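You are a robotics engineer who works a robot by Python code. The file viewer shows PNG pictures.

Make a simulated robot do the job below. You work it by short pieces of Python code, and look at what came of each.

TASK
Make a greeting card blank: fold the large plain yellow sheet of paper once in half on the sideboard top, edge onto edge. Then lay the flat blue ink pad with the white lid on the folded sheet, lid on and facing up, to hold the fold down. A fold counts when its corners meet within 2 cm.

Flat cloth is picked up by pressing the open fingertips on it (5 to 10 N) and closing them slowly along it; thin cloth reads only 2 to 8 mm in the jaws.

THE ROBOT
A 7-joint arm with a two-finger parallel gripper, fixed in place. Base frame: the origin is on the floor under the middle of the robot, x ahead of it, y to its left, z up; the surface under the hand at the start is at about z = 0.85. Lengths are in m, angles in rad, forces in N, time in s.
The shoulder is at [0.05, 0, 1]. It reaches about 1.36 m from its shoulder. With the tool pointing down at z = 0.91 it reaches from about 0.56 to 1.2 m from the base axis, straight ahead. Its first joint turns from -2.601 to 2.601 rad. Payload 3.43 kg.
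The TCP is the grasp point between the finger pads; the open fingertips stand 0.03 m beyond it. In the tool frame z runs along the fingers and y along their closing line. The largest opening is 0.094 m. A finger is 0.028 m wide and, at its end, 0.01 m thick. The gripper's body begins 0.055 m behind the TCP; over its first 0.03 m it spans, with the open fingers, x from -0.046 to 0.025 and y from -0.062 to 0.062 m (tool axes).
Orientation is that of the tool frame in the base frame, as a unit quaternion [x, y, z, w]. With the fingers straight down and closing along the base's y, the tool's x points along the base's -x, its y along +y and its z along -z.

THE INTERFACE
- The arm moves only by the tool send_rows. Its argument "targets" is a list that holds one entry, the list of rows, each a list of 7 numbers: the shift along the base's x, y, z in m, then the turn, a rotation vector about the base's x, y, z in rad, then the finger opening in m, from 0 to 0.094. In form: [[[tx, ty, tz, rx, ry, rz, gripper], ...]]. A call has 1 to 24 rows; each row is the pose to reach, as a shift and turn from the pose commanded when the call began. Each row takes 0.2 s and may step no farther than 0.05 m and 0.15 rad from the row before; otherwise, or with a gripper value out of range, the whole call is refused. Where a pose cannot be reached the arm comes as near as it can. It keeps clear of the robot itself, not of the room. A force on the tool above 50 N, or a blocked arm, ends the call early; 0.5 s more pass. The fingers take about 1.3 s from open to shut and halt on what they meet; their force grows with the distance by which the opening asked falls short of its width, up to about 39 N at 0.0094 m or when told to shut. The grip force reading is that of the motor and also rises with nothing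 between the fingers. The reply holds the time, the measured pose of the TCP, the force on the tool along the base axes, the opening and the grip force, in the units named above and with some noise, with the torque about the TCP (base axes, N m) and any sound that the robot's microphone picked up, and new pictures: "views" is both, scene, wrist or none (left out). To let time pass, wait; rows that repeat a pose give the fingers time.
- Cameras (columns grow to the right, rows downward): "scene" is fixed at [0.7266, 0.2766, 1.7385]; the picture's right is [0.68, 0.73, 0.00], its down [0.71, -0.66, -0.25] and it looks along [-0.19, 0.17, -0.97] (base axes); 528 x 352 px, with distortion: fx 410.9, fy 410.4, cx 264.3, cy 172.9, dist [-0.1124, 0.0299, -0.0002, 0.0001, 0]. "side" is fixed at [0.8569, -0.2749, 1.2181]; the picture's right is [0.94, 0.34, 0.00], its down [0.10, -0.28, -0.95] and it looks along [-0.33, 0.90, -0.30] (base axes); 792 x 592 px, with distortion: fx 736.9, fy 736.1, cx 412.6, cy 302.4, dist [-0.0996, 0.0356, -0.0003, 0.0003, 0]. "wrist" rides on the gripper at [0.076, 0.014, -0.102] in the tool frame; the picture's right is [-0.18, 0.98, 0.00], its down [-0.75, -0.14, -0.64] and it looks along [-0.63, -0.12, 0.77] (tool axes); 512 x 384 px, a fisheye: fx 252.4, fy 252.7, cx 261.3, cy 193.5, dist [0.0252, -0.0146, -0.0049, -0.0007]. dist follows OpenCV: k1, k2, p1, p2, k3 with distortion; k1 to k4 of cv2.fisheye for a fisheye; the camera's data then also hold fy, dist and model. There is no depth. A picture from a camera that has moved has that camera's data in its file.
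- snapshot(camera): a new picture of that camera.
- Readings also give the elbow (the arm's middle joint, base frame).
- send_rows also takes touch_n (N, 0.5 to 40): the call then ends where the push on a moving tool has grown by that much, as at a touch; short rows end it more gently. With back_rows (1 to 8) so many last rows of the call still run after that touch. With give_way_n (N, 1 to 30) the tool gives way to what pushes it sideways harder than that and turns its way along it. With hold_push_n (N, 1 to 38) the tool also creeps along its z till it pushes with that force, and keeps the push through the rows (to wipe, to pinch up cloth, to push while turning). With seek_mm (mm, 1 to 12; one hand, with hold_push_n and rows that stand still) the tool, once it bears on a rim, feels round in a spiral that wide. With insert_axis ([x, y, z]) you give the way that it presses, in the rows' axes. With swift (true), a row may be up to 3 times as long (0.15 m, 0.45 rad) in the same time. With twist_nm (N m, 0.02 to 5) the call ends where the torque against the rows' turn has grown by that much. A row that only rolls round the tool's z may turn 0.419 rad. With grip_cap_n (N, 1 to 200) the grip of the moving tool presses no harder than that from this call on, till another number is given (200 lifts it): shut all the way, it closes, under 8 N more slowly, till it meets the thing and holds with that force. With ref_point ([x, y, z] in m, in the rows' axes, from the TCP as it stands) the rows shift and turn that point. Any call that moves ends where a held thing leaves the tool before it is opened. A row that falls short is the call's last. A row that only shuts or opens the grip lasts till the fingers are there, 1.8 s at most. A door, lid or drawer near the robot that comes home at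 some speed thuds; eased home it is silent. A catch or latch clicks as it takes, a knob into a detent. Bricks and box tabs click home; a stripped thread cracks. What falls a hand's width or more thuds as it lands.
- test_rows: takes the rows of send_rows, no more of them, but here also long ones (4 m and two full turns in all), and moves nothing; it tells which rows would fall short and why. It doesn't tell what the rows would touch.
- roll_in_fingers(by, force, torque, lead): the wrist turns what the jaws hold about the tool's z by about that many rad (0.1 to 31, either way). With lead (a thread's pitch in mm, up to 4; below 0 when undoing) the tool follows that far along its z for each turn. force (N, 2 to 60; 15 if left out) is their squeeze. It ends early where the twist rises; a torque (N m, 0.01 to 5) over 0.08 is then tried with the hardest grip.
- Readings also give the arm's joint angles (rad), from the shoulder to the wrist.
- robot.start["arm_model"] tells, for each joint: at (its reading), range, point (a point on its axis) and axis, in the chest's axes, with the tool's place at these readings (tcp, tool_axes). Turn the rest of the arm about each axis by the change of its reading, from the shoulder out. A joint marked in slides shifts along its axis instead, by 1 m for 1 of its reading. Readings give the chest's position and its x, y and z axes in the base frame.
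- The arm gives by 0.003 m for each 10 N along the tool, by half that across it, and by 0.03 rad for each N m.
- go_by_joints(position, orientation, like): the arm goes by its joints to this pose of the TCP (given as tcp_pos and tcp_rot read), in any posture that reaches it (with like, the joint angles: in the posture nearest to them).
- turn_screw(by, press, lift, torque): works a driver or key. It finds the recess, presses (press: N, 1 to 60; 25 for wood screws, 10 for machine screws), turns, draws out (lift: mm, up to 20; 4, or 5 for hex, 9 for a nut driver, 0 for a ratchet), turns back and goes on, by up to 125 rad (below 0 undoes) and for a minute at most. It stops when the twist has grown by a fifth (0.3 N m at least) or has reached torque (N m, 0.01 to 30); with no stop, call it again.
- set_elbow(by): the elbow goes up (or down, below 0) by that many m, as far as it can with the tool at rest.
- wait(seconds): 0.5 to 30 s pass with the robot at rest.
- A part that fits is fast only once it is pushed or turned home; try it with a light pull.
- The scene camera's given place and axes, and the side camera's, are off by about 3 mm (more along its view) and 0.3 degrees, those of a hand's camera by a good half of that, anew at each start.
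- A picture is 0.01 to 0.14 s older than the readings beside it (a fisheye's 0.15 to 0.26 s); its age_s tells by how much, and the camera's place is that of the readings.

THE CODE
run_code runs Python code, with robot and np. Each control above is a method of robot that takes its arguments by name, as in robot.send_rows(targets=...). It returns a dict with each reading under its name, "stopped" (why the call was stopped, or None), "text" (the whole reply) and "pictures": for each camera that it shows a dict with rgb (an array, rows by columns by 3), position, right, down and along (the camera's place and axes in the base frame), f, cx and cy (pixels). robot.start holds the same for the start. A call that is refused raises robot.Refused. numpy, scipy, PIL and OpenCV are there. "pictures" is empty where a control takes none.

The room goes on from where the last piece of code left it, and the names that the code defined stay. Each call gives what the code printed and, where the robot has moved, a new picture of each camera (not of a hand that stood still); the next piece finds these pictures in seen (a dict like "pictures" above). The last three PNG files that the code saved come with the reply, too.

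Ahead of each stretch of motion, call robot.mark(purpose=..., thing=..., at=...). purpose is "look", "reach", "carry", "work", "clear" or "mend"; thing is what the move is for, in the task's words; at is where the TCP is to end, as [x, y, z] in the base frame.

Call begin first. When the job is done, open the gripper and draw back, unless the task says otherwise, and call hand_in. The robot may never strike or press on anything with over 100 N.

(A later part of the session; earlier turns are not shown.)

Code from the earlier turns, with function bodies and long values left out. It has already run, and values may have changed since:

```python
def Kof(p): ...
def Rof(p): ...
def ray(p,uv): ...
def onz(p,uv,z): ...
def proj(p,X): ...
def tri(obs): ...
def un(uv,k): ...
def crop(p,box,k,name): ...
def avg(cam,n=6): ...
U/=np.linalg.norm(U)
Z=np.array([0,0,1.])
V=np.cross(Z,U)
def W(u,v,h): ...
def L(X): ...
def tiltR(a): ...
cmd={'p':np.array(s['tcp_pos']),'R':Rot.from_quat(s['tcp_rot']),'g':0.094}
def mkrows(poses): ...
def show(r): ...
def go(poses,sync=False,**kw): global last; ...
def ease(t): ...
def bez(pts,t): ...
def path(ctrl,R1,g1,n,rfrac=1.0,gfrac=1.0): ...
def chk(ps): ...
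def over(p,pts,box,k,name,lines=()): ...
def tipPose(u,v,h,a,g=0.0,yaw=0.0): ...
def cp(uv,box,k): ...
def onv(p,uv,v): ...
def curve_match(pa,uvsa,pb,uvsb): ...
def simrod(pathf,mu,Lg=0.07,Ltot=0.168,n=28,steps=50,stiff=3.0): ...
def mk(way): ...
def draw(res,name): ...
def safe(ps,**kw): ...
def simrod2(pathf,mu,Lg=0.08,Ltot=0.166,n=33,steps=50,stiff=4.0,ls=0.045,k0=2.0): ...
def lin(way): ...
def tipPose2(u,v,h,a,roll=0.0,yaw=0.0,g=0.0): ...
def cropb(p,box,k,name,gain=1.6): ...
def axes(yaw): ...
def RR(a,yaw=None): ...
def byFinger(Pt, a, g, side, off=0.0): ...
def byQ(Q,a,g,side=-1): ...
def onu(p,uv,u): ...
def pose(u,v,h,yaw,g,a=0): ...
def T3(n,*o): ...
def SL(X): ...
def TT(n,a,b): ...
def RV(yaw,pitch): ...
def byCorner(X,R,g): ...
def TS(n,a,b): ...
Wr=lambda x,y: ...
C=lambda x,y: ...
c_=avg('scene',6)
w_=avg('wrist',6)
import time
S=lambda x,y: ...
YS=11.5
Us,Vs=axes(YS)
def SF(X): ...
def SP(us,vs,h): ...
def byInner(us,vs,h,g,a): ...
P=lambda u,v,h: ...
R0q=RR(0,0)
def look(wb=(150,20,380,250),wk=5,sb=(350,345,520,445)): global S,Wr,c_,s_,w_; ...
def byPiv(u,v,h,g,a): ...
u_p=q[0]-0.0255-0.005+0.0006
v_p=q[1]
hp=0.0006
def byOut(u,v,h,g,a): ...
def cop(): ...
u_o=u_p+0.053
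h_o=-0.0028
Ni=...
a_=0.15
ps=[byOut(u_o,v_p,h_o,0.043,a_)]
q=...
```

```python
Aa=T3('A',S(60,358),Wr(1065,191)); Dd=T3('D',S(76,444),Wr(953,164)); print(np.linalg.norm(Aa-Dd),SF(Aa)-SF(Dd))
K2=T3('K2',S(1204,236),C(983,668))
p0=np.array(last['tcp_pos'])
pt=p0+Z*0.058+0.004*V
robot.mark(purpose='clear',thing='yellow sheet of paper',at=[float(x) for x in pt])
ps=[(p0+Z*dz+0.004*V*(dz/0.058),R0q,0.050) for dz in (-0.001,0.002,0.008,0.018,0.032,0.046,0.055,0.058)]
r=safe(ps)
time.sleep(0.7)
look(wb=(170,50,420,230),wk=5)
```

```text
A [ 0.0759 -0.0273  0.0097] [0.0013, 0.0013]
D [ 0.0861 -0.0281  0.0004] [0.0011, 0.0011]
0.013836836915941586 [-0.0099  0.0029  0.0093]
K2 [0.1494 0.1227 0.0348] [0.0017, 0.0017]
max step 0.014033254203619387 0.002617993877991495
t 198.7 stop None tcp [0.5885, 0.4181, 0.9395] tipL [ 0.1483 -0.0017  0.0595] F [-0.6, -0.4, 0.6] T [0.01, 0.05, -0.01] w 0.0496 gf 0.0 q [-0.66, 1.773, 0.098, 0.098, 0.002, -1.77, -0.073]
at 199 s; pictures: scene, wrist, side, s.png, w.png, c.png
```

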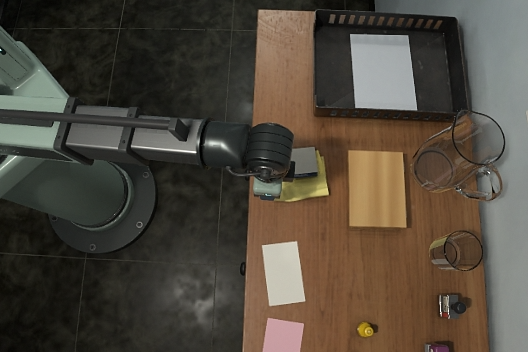

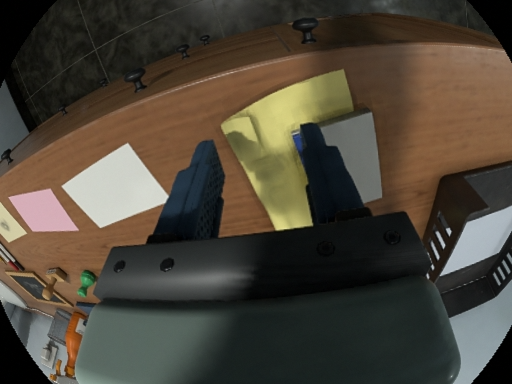

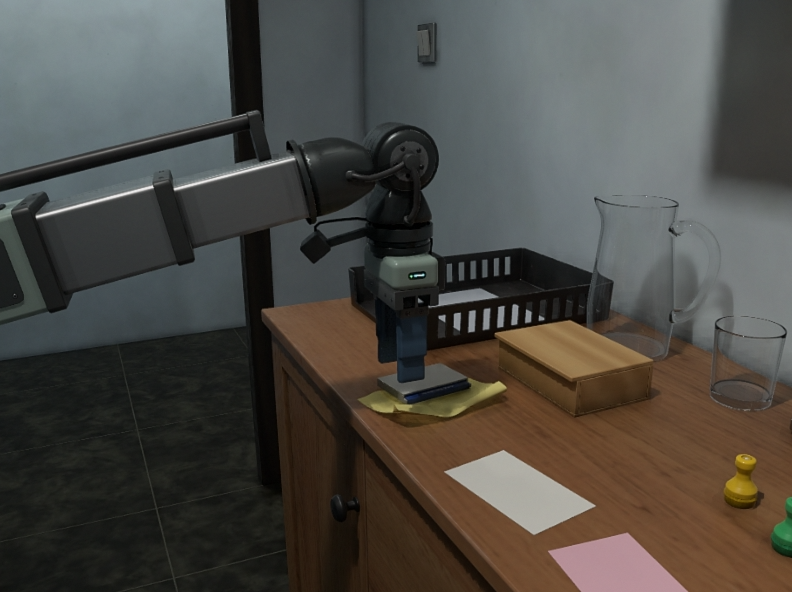

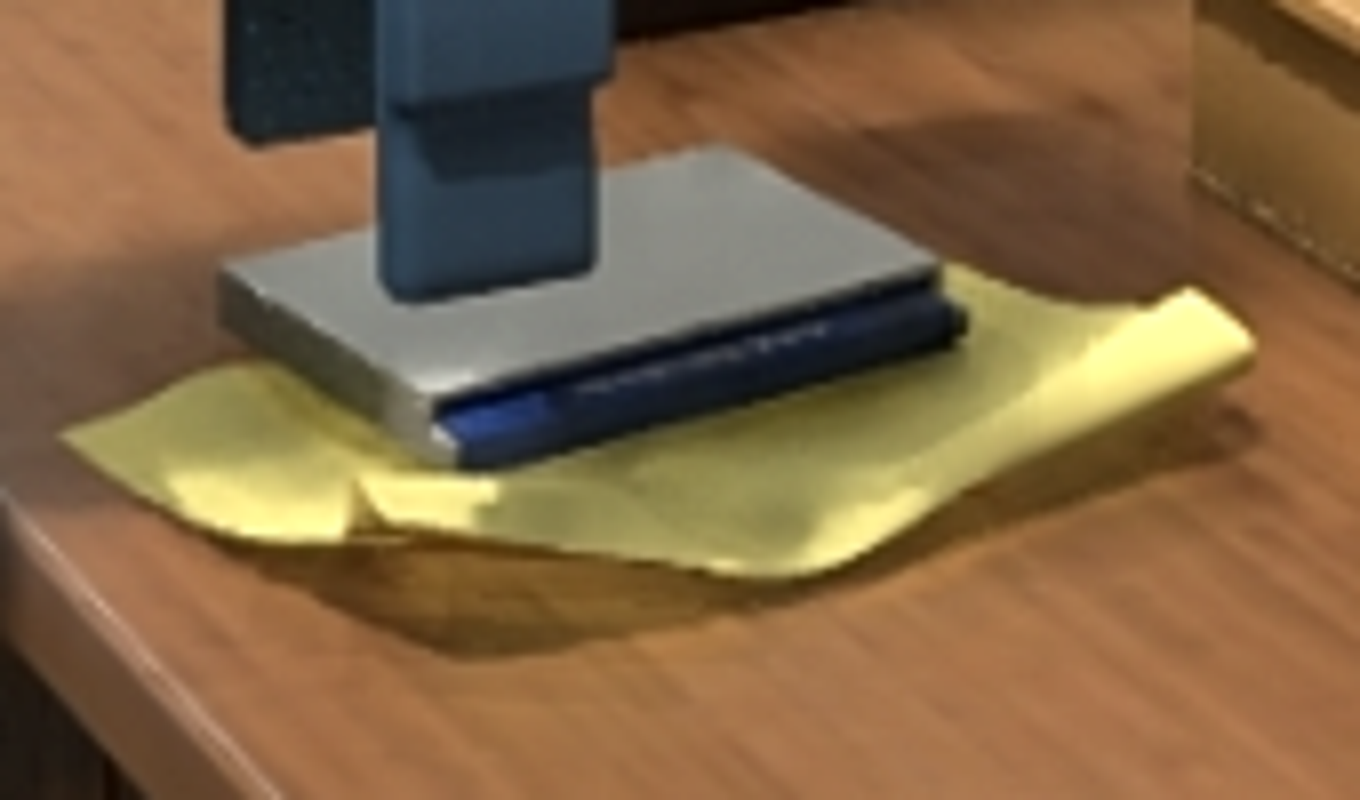

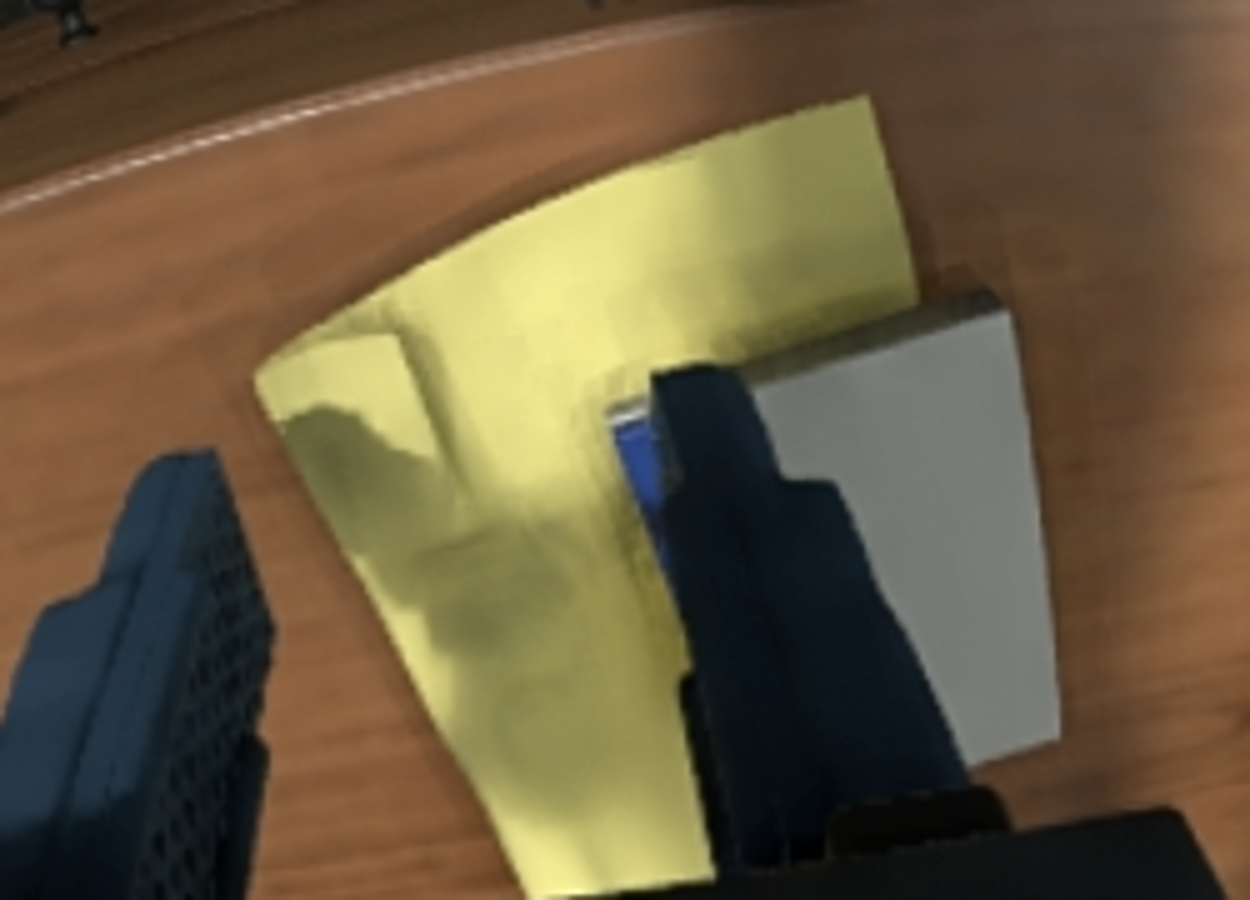

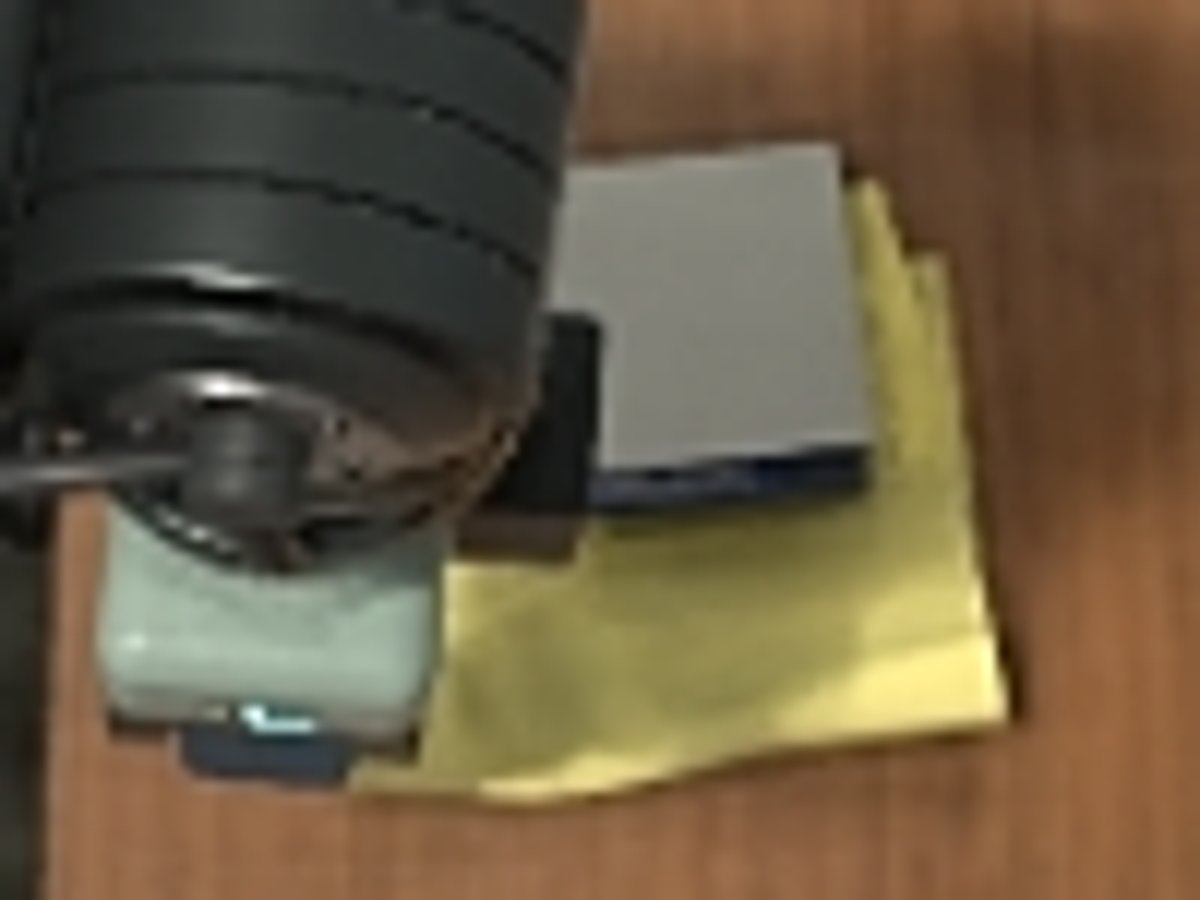

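```python
Aa=T3('A',S(56,437),Wr(869,95))
print('D',L(onz(*Wr(826,103),0.851)))
K1=T3('K1',S(425,537),Wr(254,377))
T3('apex',S(358,478),Wr(395,335))
K2=T3('K2',S(1259,346),C(1008,718)); T3('ridge end',S(1192,286),C(992,632))
Cc=onz(*C(945,255),0.851)
for h in (0.002,0.005,0.008): 
    Bb=onz(*C(878,177),0.85+h);print('B',L(Bb),np.linalg.norm(Bb-Cc),SF(Bb)-SF(Cc))
T3('pad',S(730,143),C(838,143),Wr(1060,738));T3('pad',S(218,270),Wr(1010,310))
cropb(c_,(305,140,335,170),28,'c.png',1.8)
cropb(w_,(310,55,360,90),20,'w.png',1.4)
```

```text
A [ 0.0805 -0.0289 -0.0004] [0.0005, 0.0005]
D [ 0.0878 -0.0291  0.001 ]
K1 [ 0.1789 -0.0081  0.0238] [0.0001, 0.0001]
apex [ 0.1574 -0.0098  0.0232] [0.0002, 0.0002]
K2 [0.1543 0.1299 0.0183] [0.0017, 0.0017]
ridge end [0.1399 0.126  0.0227] [0.0021, 0.0021]
B [0.0476 0.1009 0.002 ] 0.019519879392738484 [-0.0164 -0.0105  0.001 ]
B [0.0487 0.1006 0.005 ] 0.019434279420339696 [-0.0155 -0.011   0.004 ]
B [0.0497 0.1002 0.008 ] 0.019864554003226446 [-0.0145 -0.0115  0.007 ]
pad [0.0469 0.0936 0.0163] [0.002, 0.0021, 0.0011]
pad [0.0627 0.0034 0.0143] [0.0001, 0.0001]
at 199 s; pictures: c.png, w.png
```

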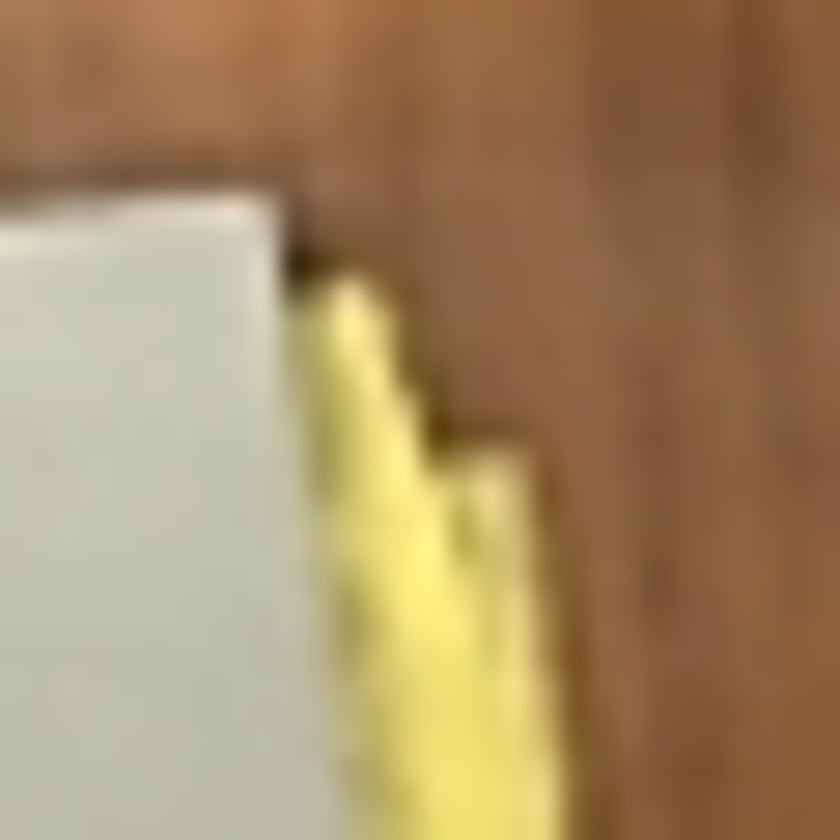

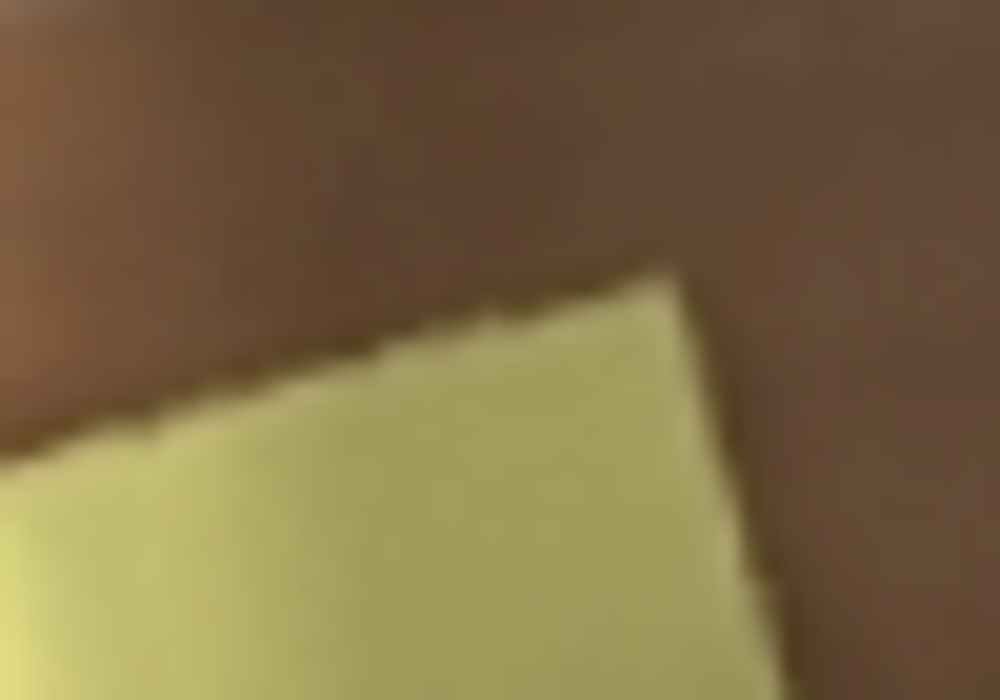

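```python
Rq=RR(0,YS)
pt=P(0.148,0.116,0.036)
robot.mark(purpose='reach',thing='yellow sheet of paper',at=[float(x) for x in pt])
ps=path([P(0.149,0.05,0.062),P(0.148,0.112,0.06),pt],Rq,0.0,7,gfrac=0.7)
sc_old=c_
r=safe(ps)
time.sleep(0.5)
look(wb=(200,20,440,200),wk=5)
cropb(w_,(340,90,430,160),14,'w2.png',1.5)
```

```text
max step 0.03068243631059678 0.042717315074321804
t 200.6 stop None tcp [0.6755, 0.4967, 0.9148] tipL [0.1482 0.1155 0.0348] F [0.0, 0.0, -0.4] T [-0.02, -0.02, -0.03] w 0.0 gf 30.1 q [-0.67, 1.716, 0.155, 0.155, 0.002, -1.714, -0.264]
at 201 s; pictures: scene, wrist, side, w.png, c.png, w2.png
```

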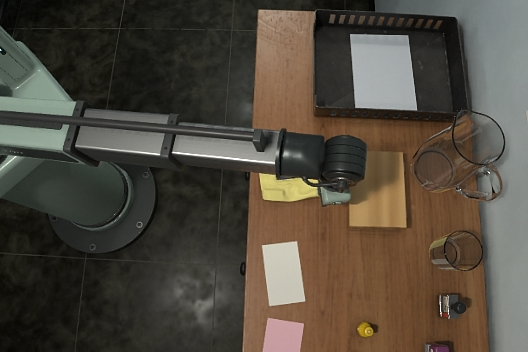

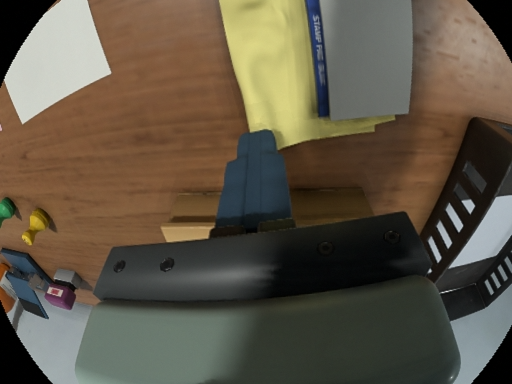

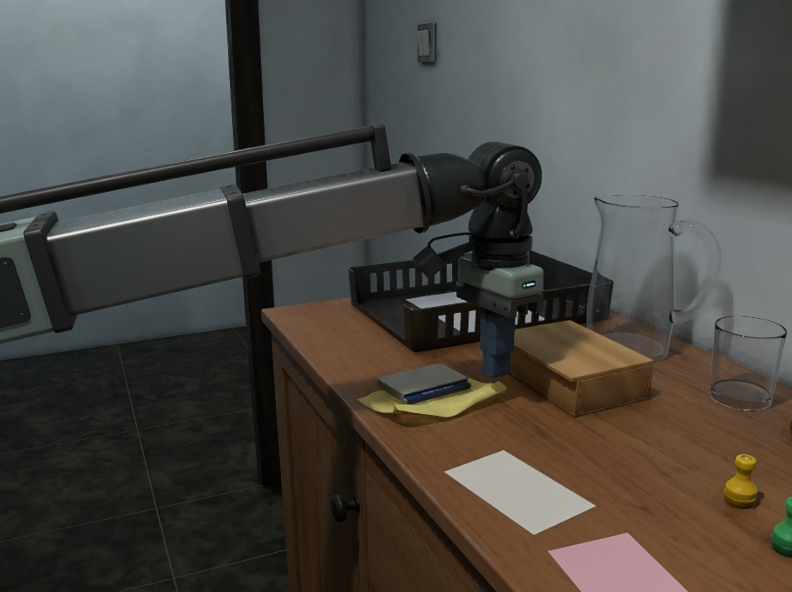

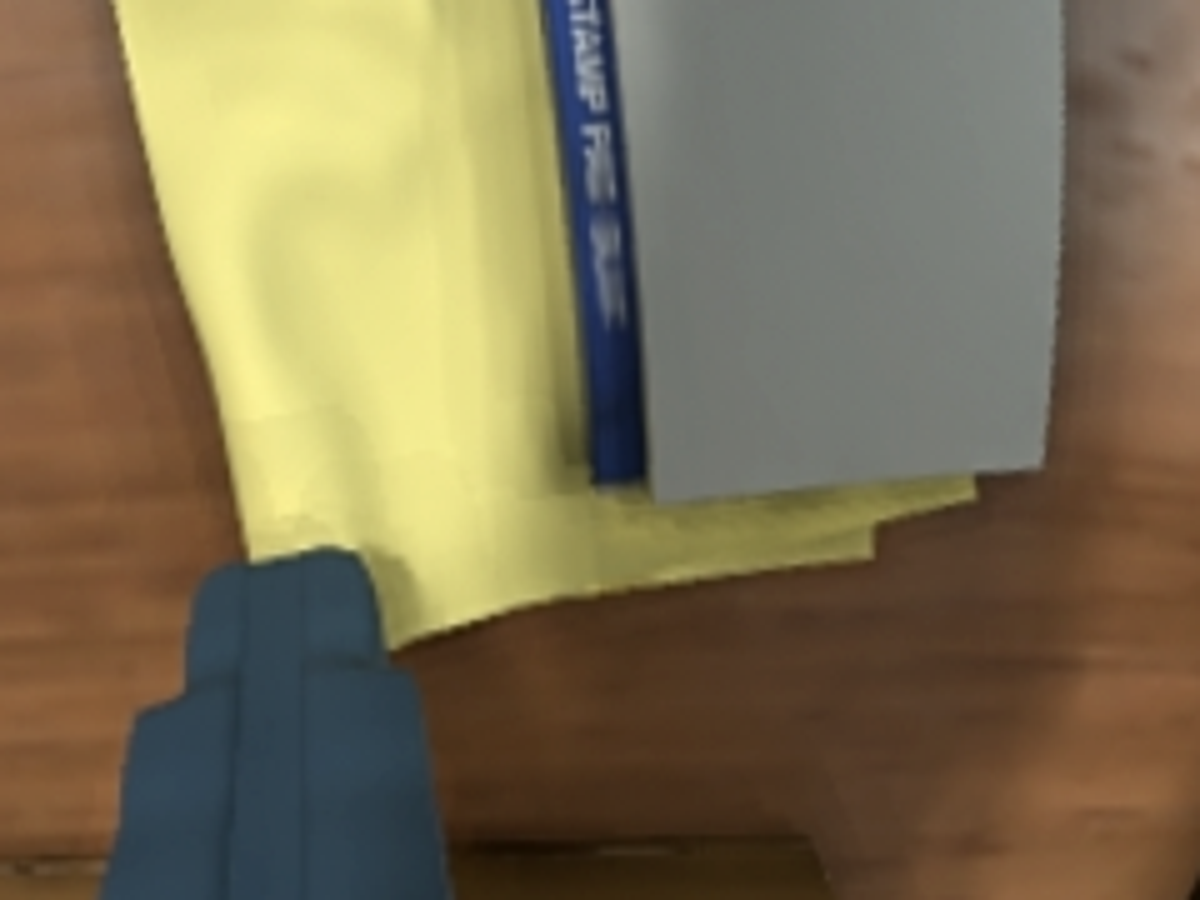

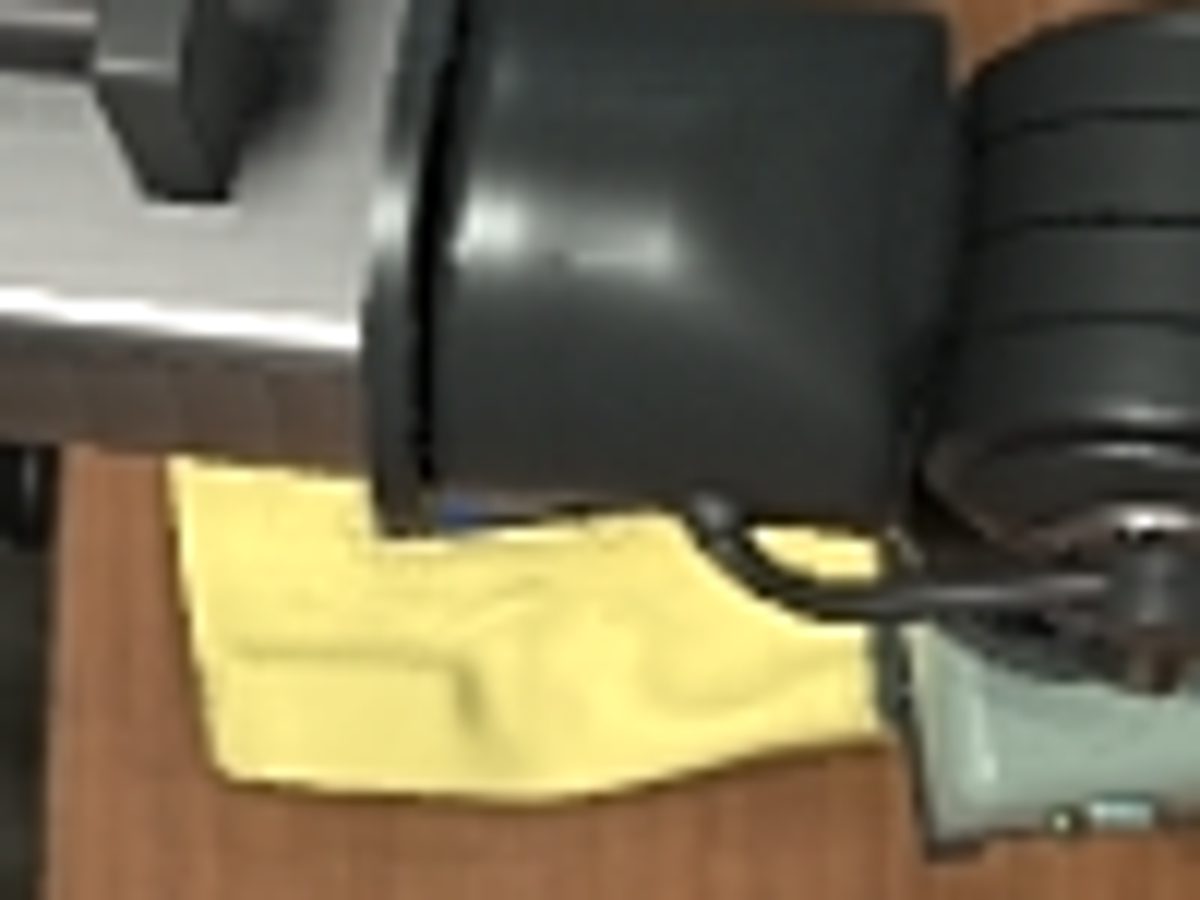

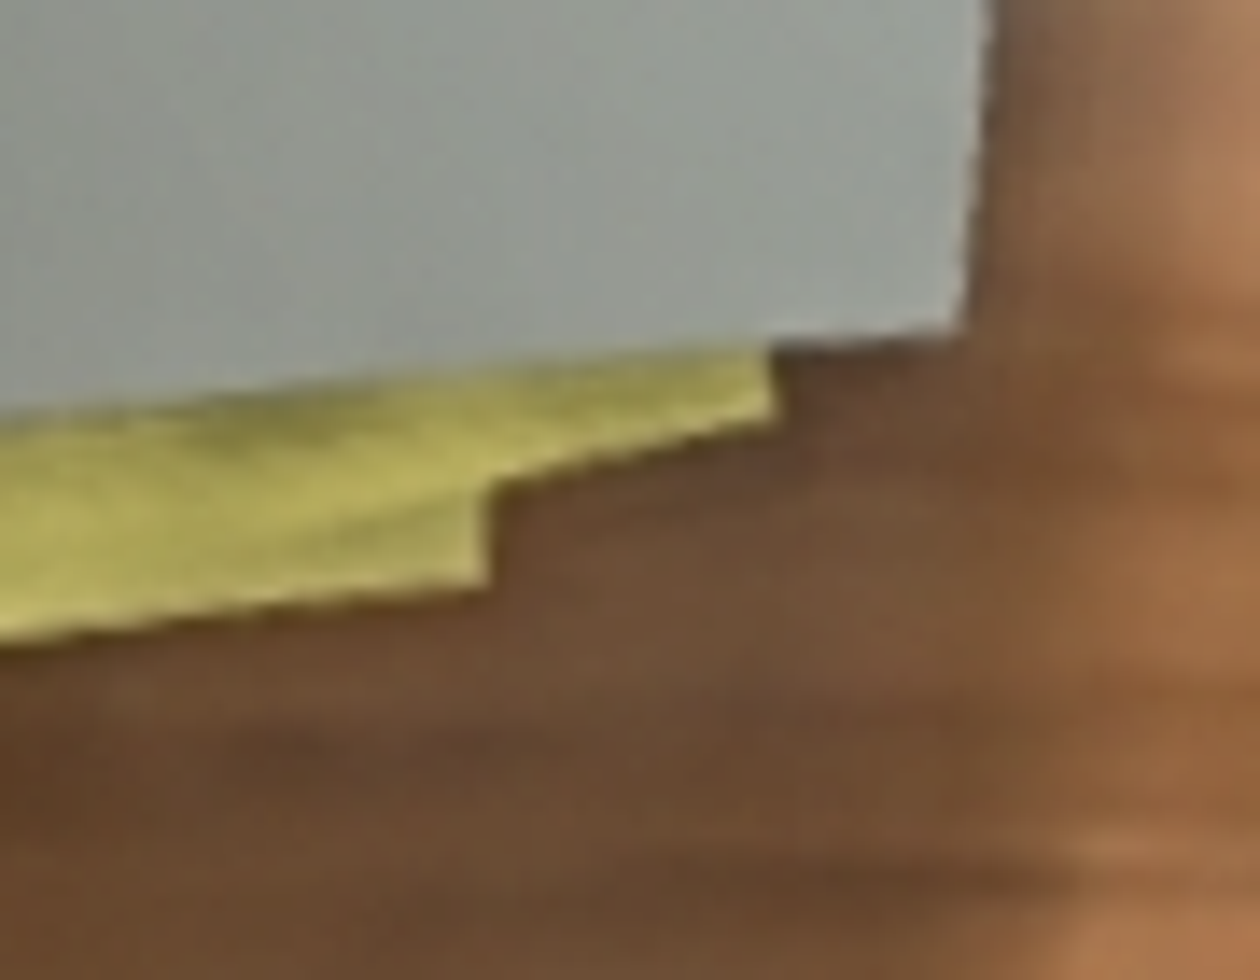

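```python
W2=lambda x,y:(w_,cp((x,y),(340,90),14))
Co=lambda x,y:(sc_old,cp((x,y),(305,140),28))
def bc(b,c):
    Cc=onz(*W2(*c),0.851)
    for h in (0.001,0.004,0.007,0.010):
        Bb=onz(*W2(*b),0.85+h);print(h,L(Bb),L(Cc),round(np.linalg.norm(Cc-Bb),4),SF(Bb)-SF(Cc))
bc((781,418),(490,590))
B3=T3('B',W2(781,418),Co(380,268)); C3=T3('C',W2(490,590),Co(528,448)); print(np.linalg.norm(B3-C3),SF(B3)-SF(C3))
```

```text
0.001 [0.0463 0.1051 0.001 ] [0.0616 0.1174 0.001 ] 0.0196 [-0.0175 -0.009   0.    ]
0.004 [0.0482 0.104  0.004 ] [0.0616 0.1174 0.001 ] 0.0192 [-0.0159 -0.0105  0.003 ]
0.007 [0.05   0.1028 0.007 ] [0.0616 0.1174 0.001 ] 0.0196 [-0.0143 -0.012   0.006 ]
0.01 [0.0519 0.1017 0.01  ] [0.0616 0.1174 0.001 ] 0.0206 [-0.0127 -0.0135  0.009 ]
B [0.0498 0.1018 0.008 ] [0.001, 0.001]
C [0.0636 0.1145 0.0064] [0.001, 0.001]
0.01875545430300066 [-0.016  -0.0097  0.0016]
at 201 s; pictures: none, as the robot has not moved
```

```python
robot.mark(purpose='mend',thing='yellow sheet of paper',at=[float(x) for x in P(0.152,0.120,0.009)])
ps=[(P(*q),Rq,0.0) for q in ((0.148,0.116,0.030),(0.1485,0.1165,0.024),(0.150,0.118,0.018),(0.1515,0.1195,0.013),(0.152,0.120,0.010),(0.152,0.120,0.009))]
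r=safe(ps)
time.sleep(0.5)
look(wb=(200,20,460,200),wk=5)
cropb(w_,(360,100,450,170),14,'c.png',1.5)
W2=lambda x,y:(w_,cp((x,y),(360,100),14))
```

```text
max step 0.00636396103067895 0.0
t 202.1 stop None tcp [0.6826, 0.4958, 0.8889] tipL [0.1536 0.1202 0.0089] F [-0.4, 0.5, 1.0] T [0.01, 0.0, 0.03] w 0.0 gf 31.0 q [-0.665, 1.681, 0.155, 0.155, 0.002, -1.681, -0.267]
at 202 s; pictures: scene, wrist, side, s.png, w.png, c.png
```

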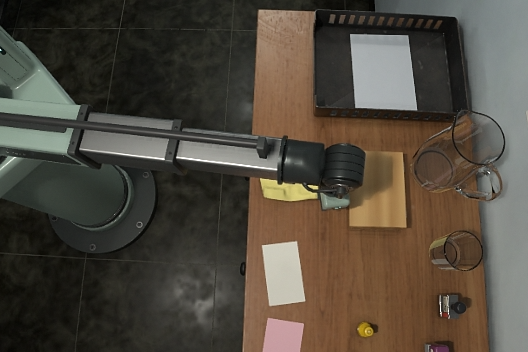

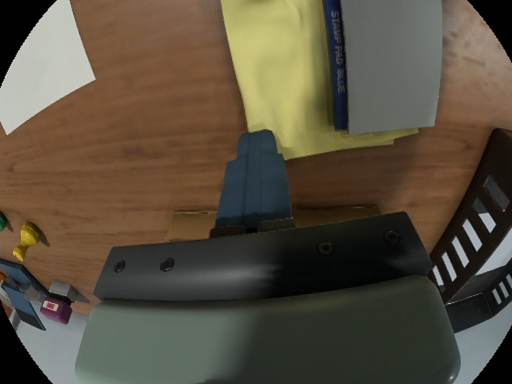

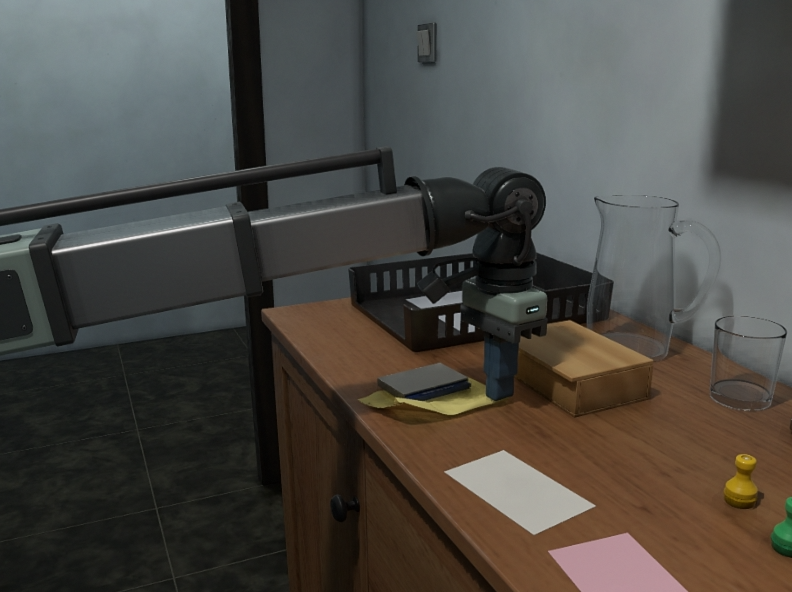

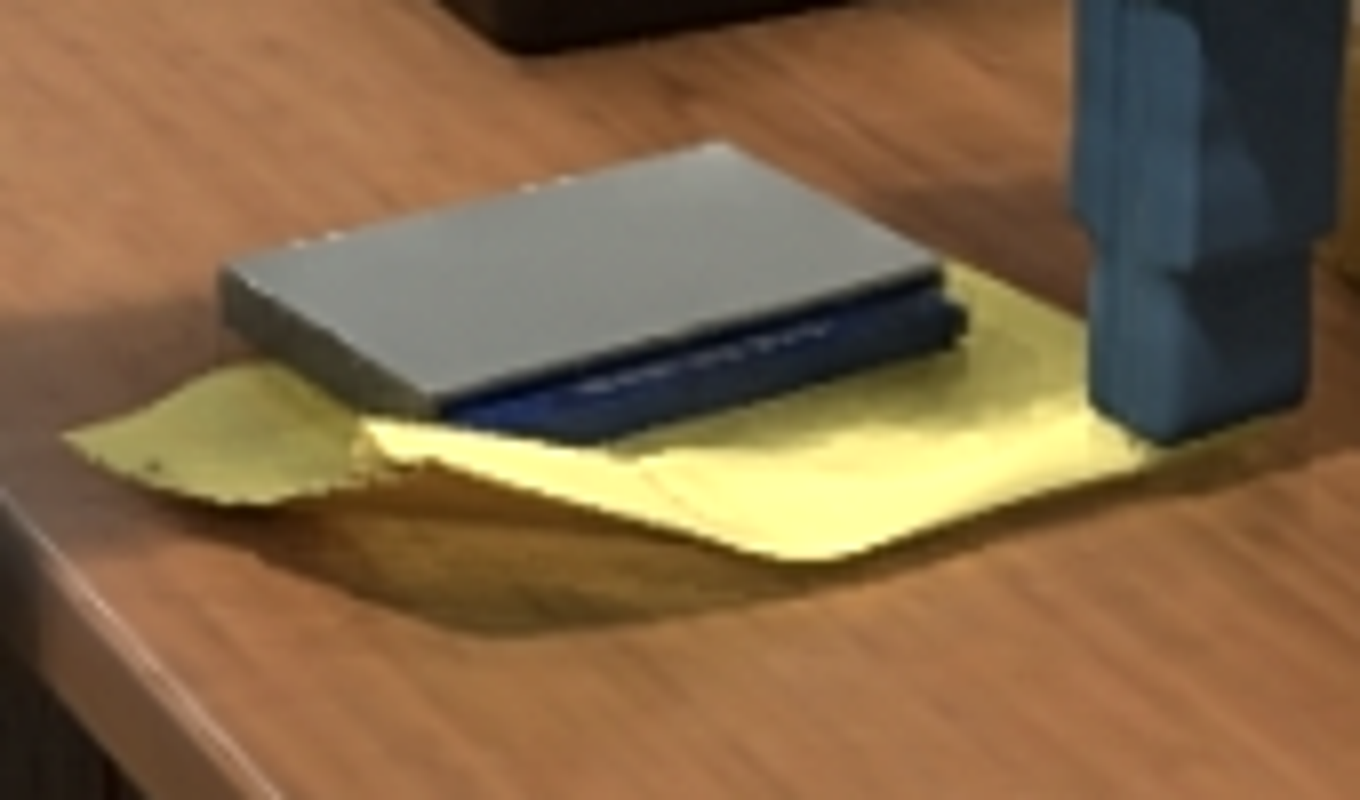

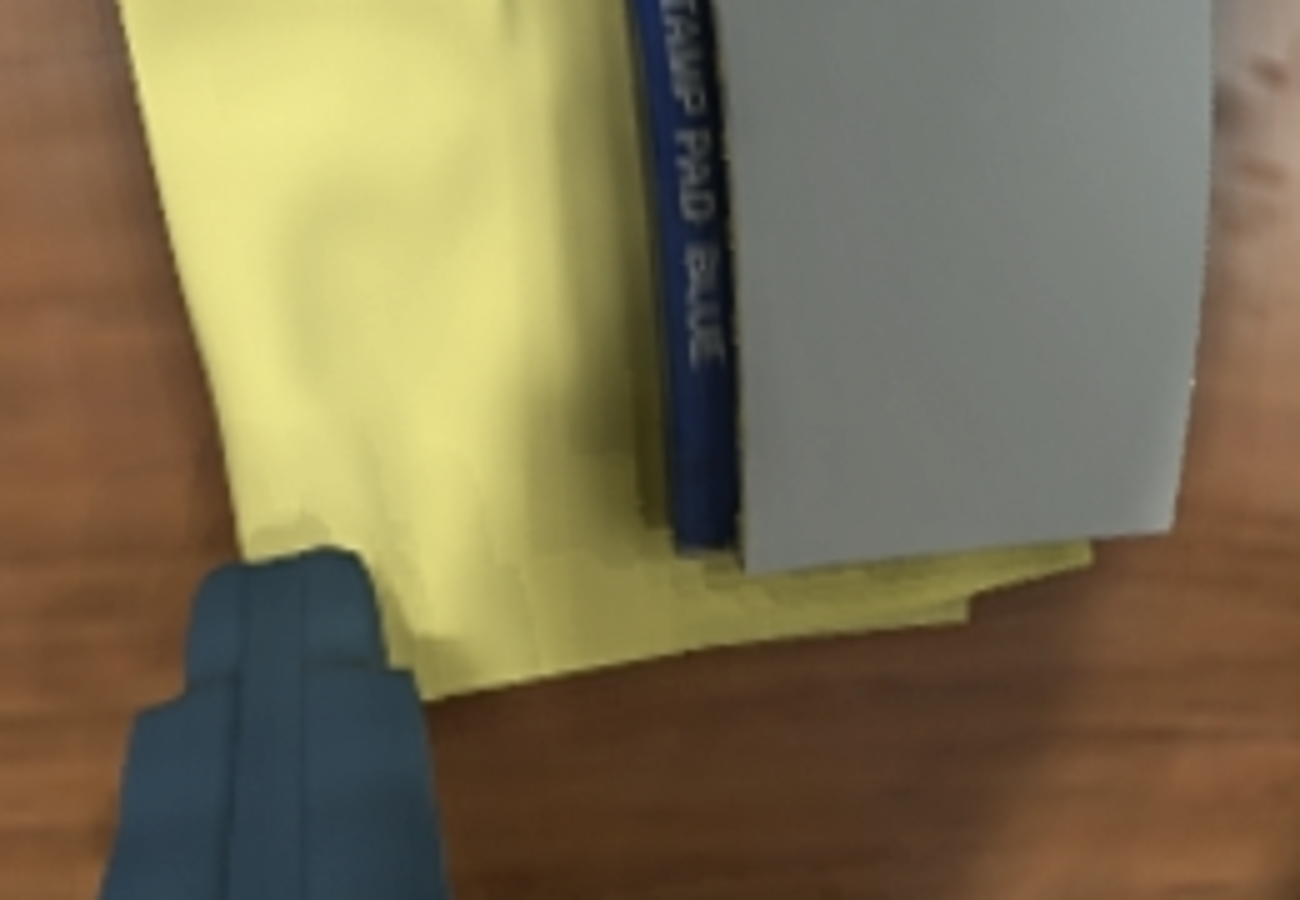

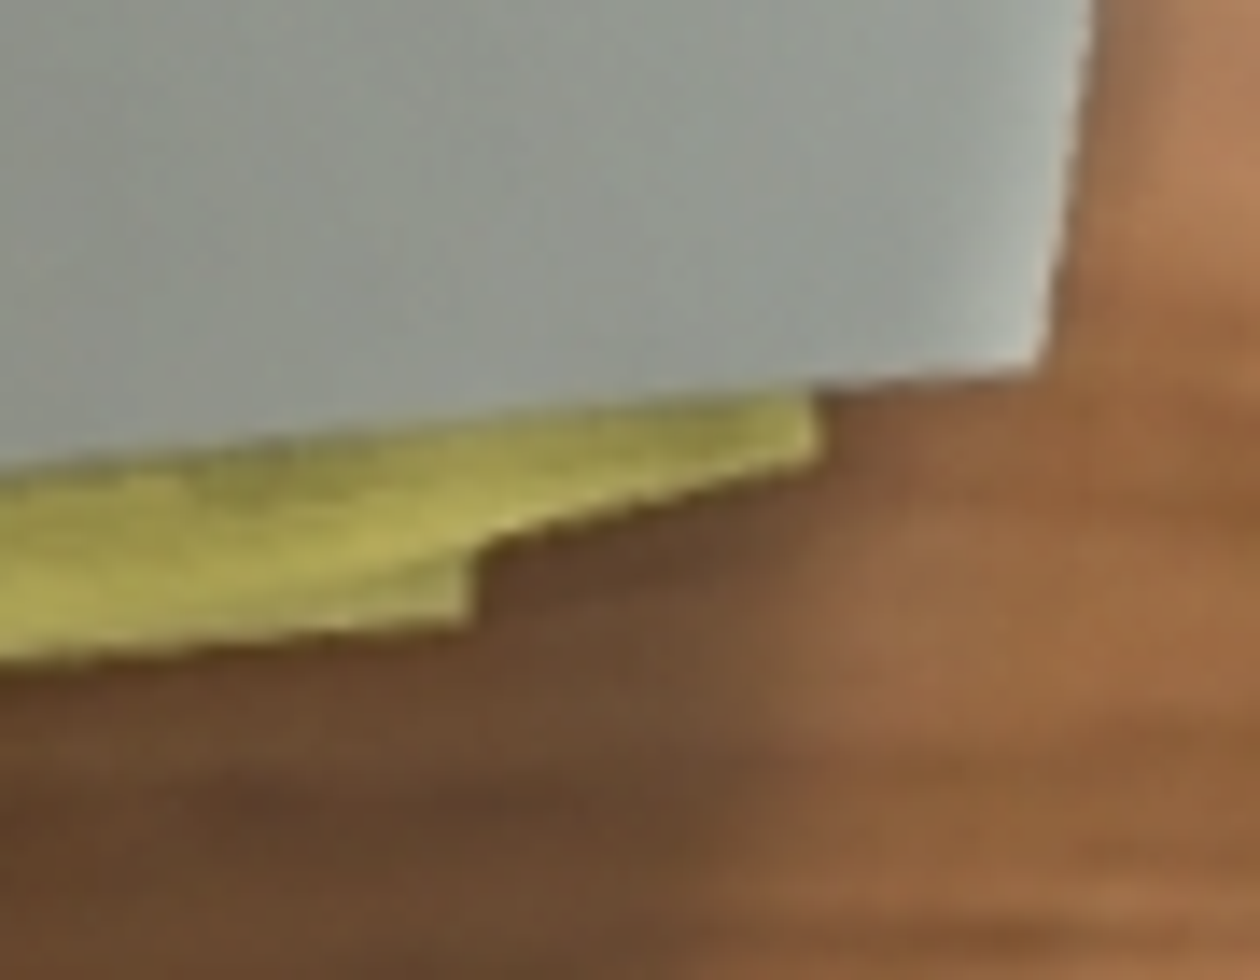

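```python
bc((826,456),(472,629))
print('K1',onu(*S(430,460),0.176))
print('pad corner',L(onz(*W2(1040,370),0.8645)), L(onz(*Wr(745,574),0.8645)), L(onz(*Wr(678,552),0.858)))
for q in ((425,700),(520,682),(690,650),(830,635)): print(q,L(onz(*Wr(*q),0.852)),L(onz(*Wr(*q),0.857)))
```

```text
0.001 [0.045  0.1048 0.001 ] [0.0627 0.1163 0.001 ] 0.0211 [-0.0197 -0.0078  0.    ]
0.004 [0.0474 0.1035 0.004 ] [0.0627 0.1163 0.001 ] 0.0202 [-0.0177 -0.0095  0.003 ]
0.007 [0.0497 0.1022 0.007 ] [0.0627 0.1163 0.001 ] 0.0201 [-0.0156 -0.0113  0.006 ]
0.01 [0.052  0.1009 0.01  ] [0.0627 0.1163 0.001 ] 0.0208 [-0.0136 -0.013   0.009 ]
K1 [ 0.176  -0.0063  0.0335]
pad corner [0.0449 0.0932 0.0145] [0.103  0.1049 0.0145] [0.1094 0.1057 0.008 ]
(425, 700) [0.1378 0.1314 0.002 ] [0.1384 0.1282 0.007 ]
(520, 682) [0.1255 0.1282 0.002 ] [0.1265 0.1252 0.007 ]
(690, 650) [0.1033 0.1225 0.002 ] [0.1051 0.1196 0.007 ]
(830, 635) [0.084 0.119 0.002] [0.0865 0.1163 0.007 ]
at 202 s; pictures: none, as the robot has not moved
```

```python
Cl=W(0.0627,0.1163,0)
def CF(X): d=np.array(X)-Cl; return np.round([d@Us,d@Vs,d[2]],4)
def CP(us,vs,h): return Cl+us*Us+vs*Vs+Z*(h+0.03)
pt=CP(0.0232,-0.020,0.028)
robot.mark(purpose='reach',thing='yellow sheet of paper',at=[float(x) for x in CP(0.0232,-0.020,0.001)])
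p0=cmd['p'].copy()
ps=[(P(0.151,0.119,0.015),Rq,0.0),(P(0.148,0.117,0.026),Rq,0.004),(P(0.141,0.114,0.034),Rq,0.02),(P(0.128,0.110,0.037),Rq,0.04),(P(0.113,0.106,0.037),Rq,0.06),(P(0.100,0.103,0.034),Rq,0.08),(P(0.092,0.1017,0.031),Rq,0.094),(pt,Rq,0.094),(pt,Rq,0.094)]
r=safe(ps)
time.sleep(0.5)
look(wb=(140,20,400,200),wk=5)
cropb(w_,(270,100,360,170),14,'c.png',1.5)
W2=lambda x,y:(w_,cp((x,y),(270,100),14))
```

```text
max step 0.01552417469626013 0.0
t 204.1 stop None tcp [0.6257, 0.532, 0.9079] tipL [0.0887 0.1022 0.0279] F [-0.5, -1.1, 0.8] T [-0.02, -0.03, -0.02] w 0.0939 gf 0.1 q [-0.745, 1.707, 0.145, 0.145, -0.002, -1.707, -0.187]
at 204 s; pictures: scene, wrist, side, s.png, w.png, c.png
```

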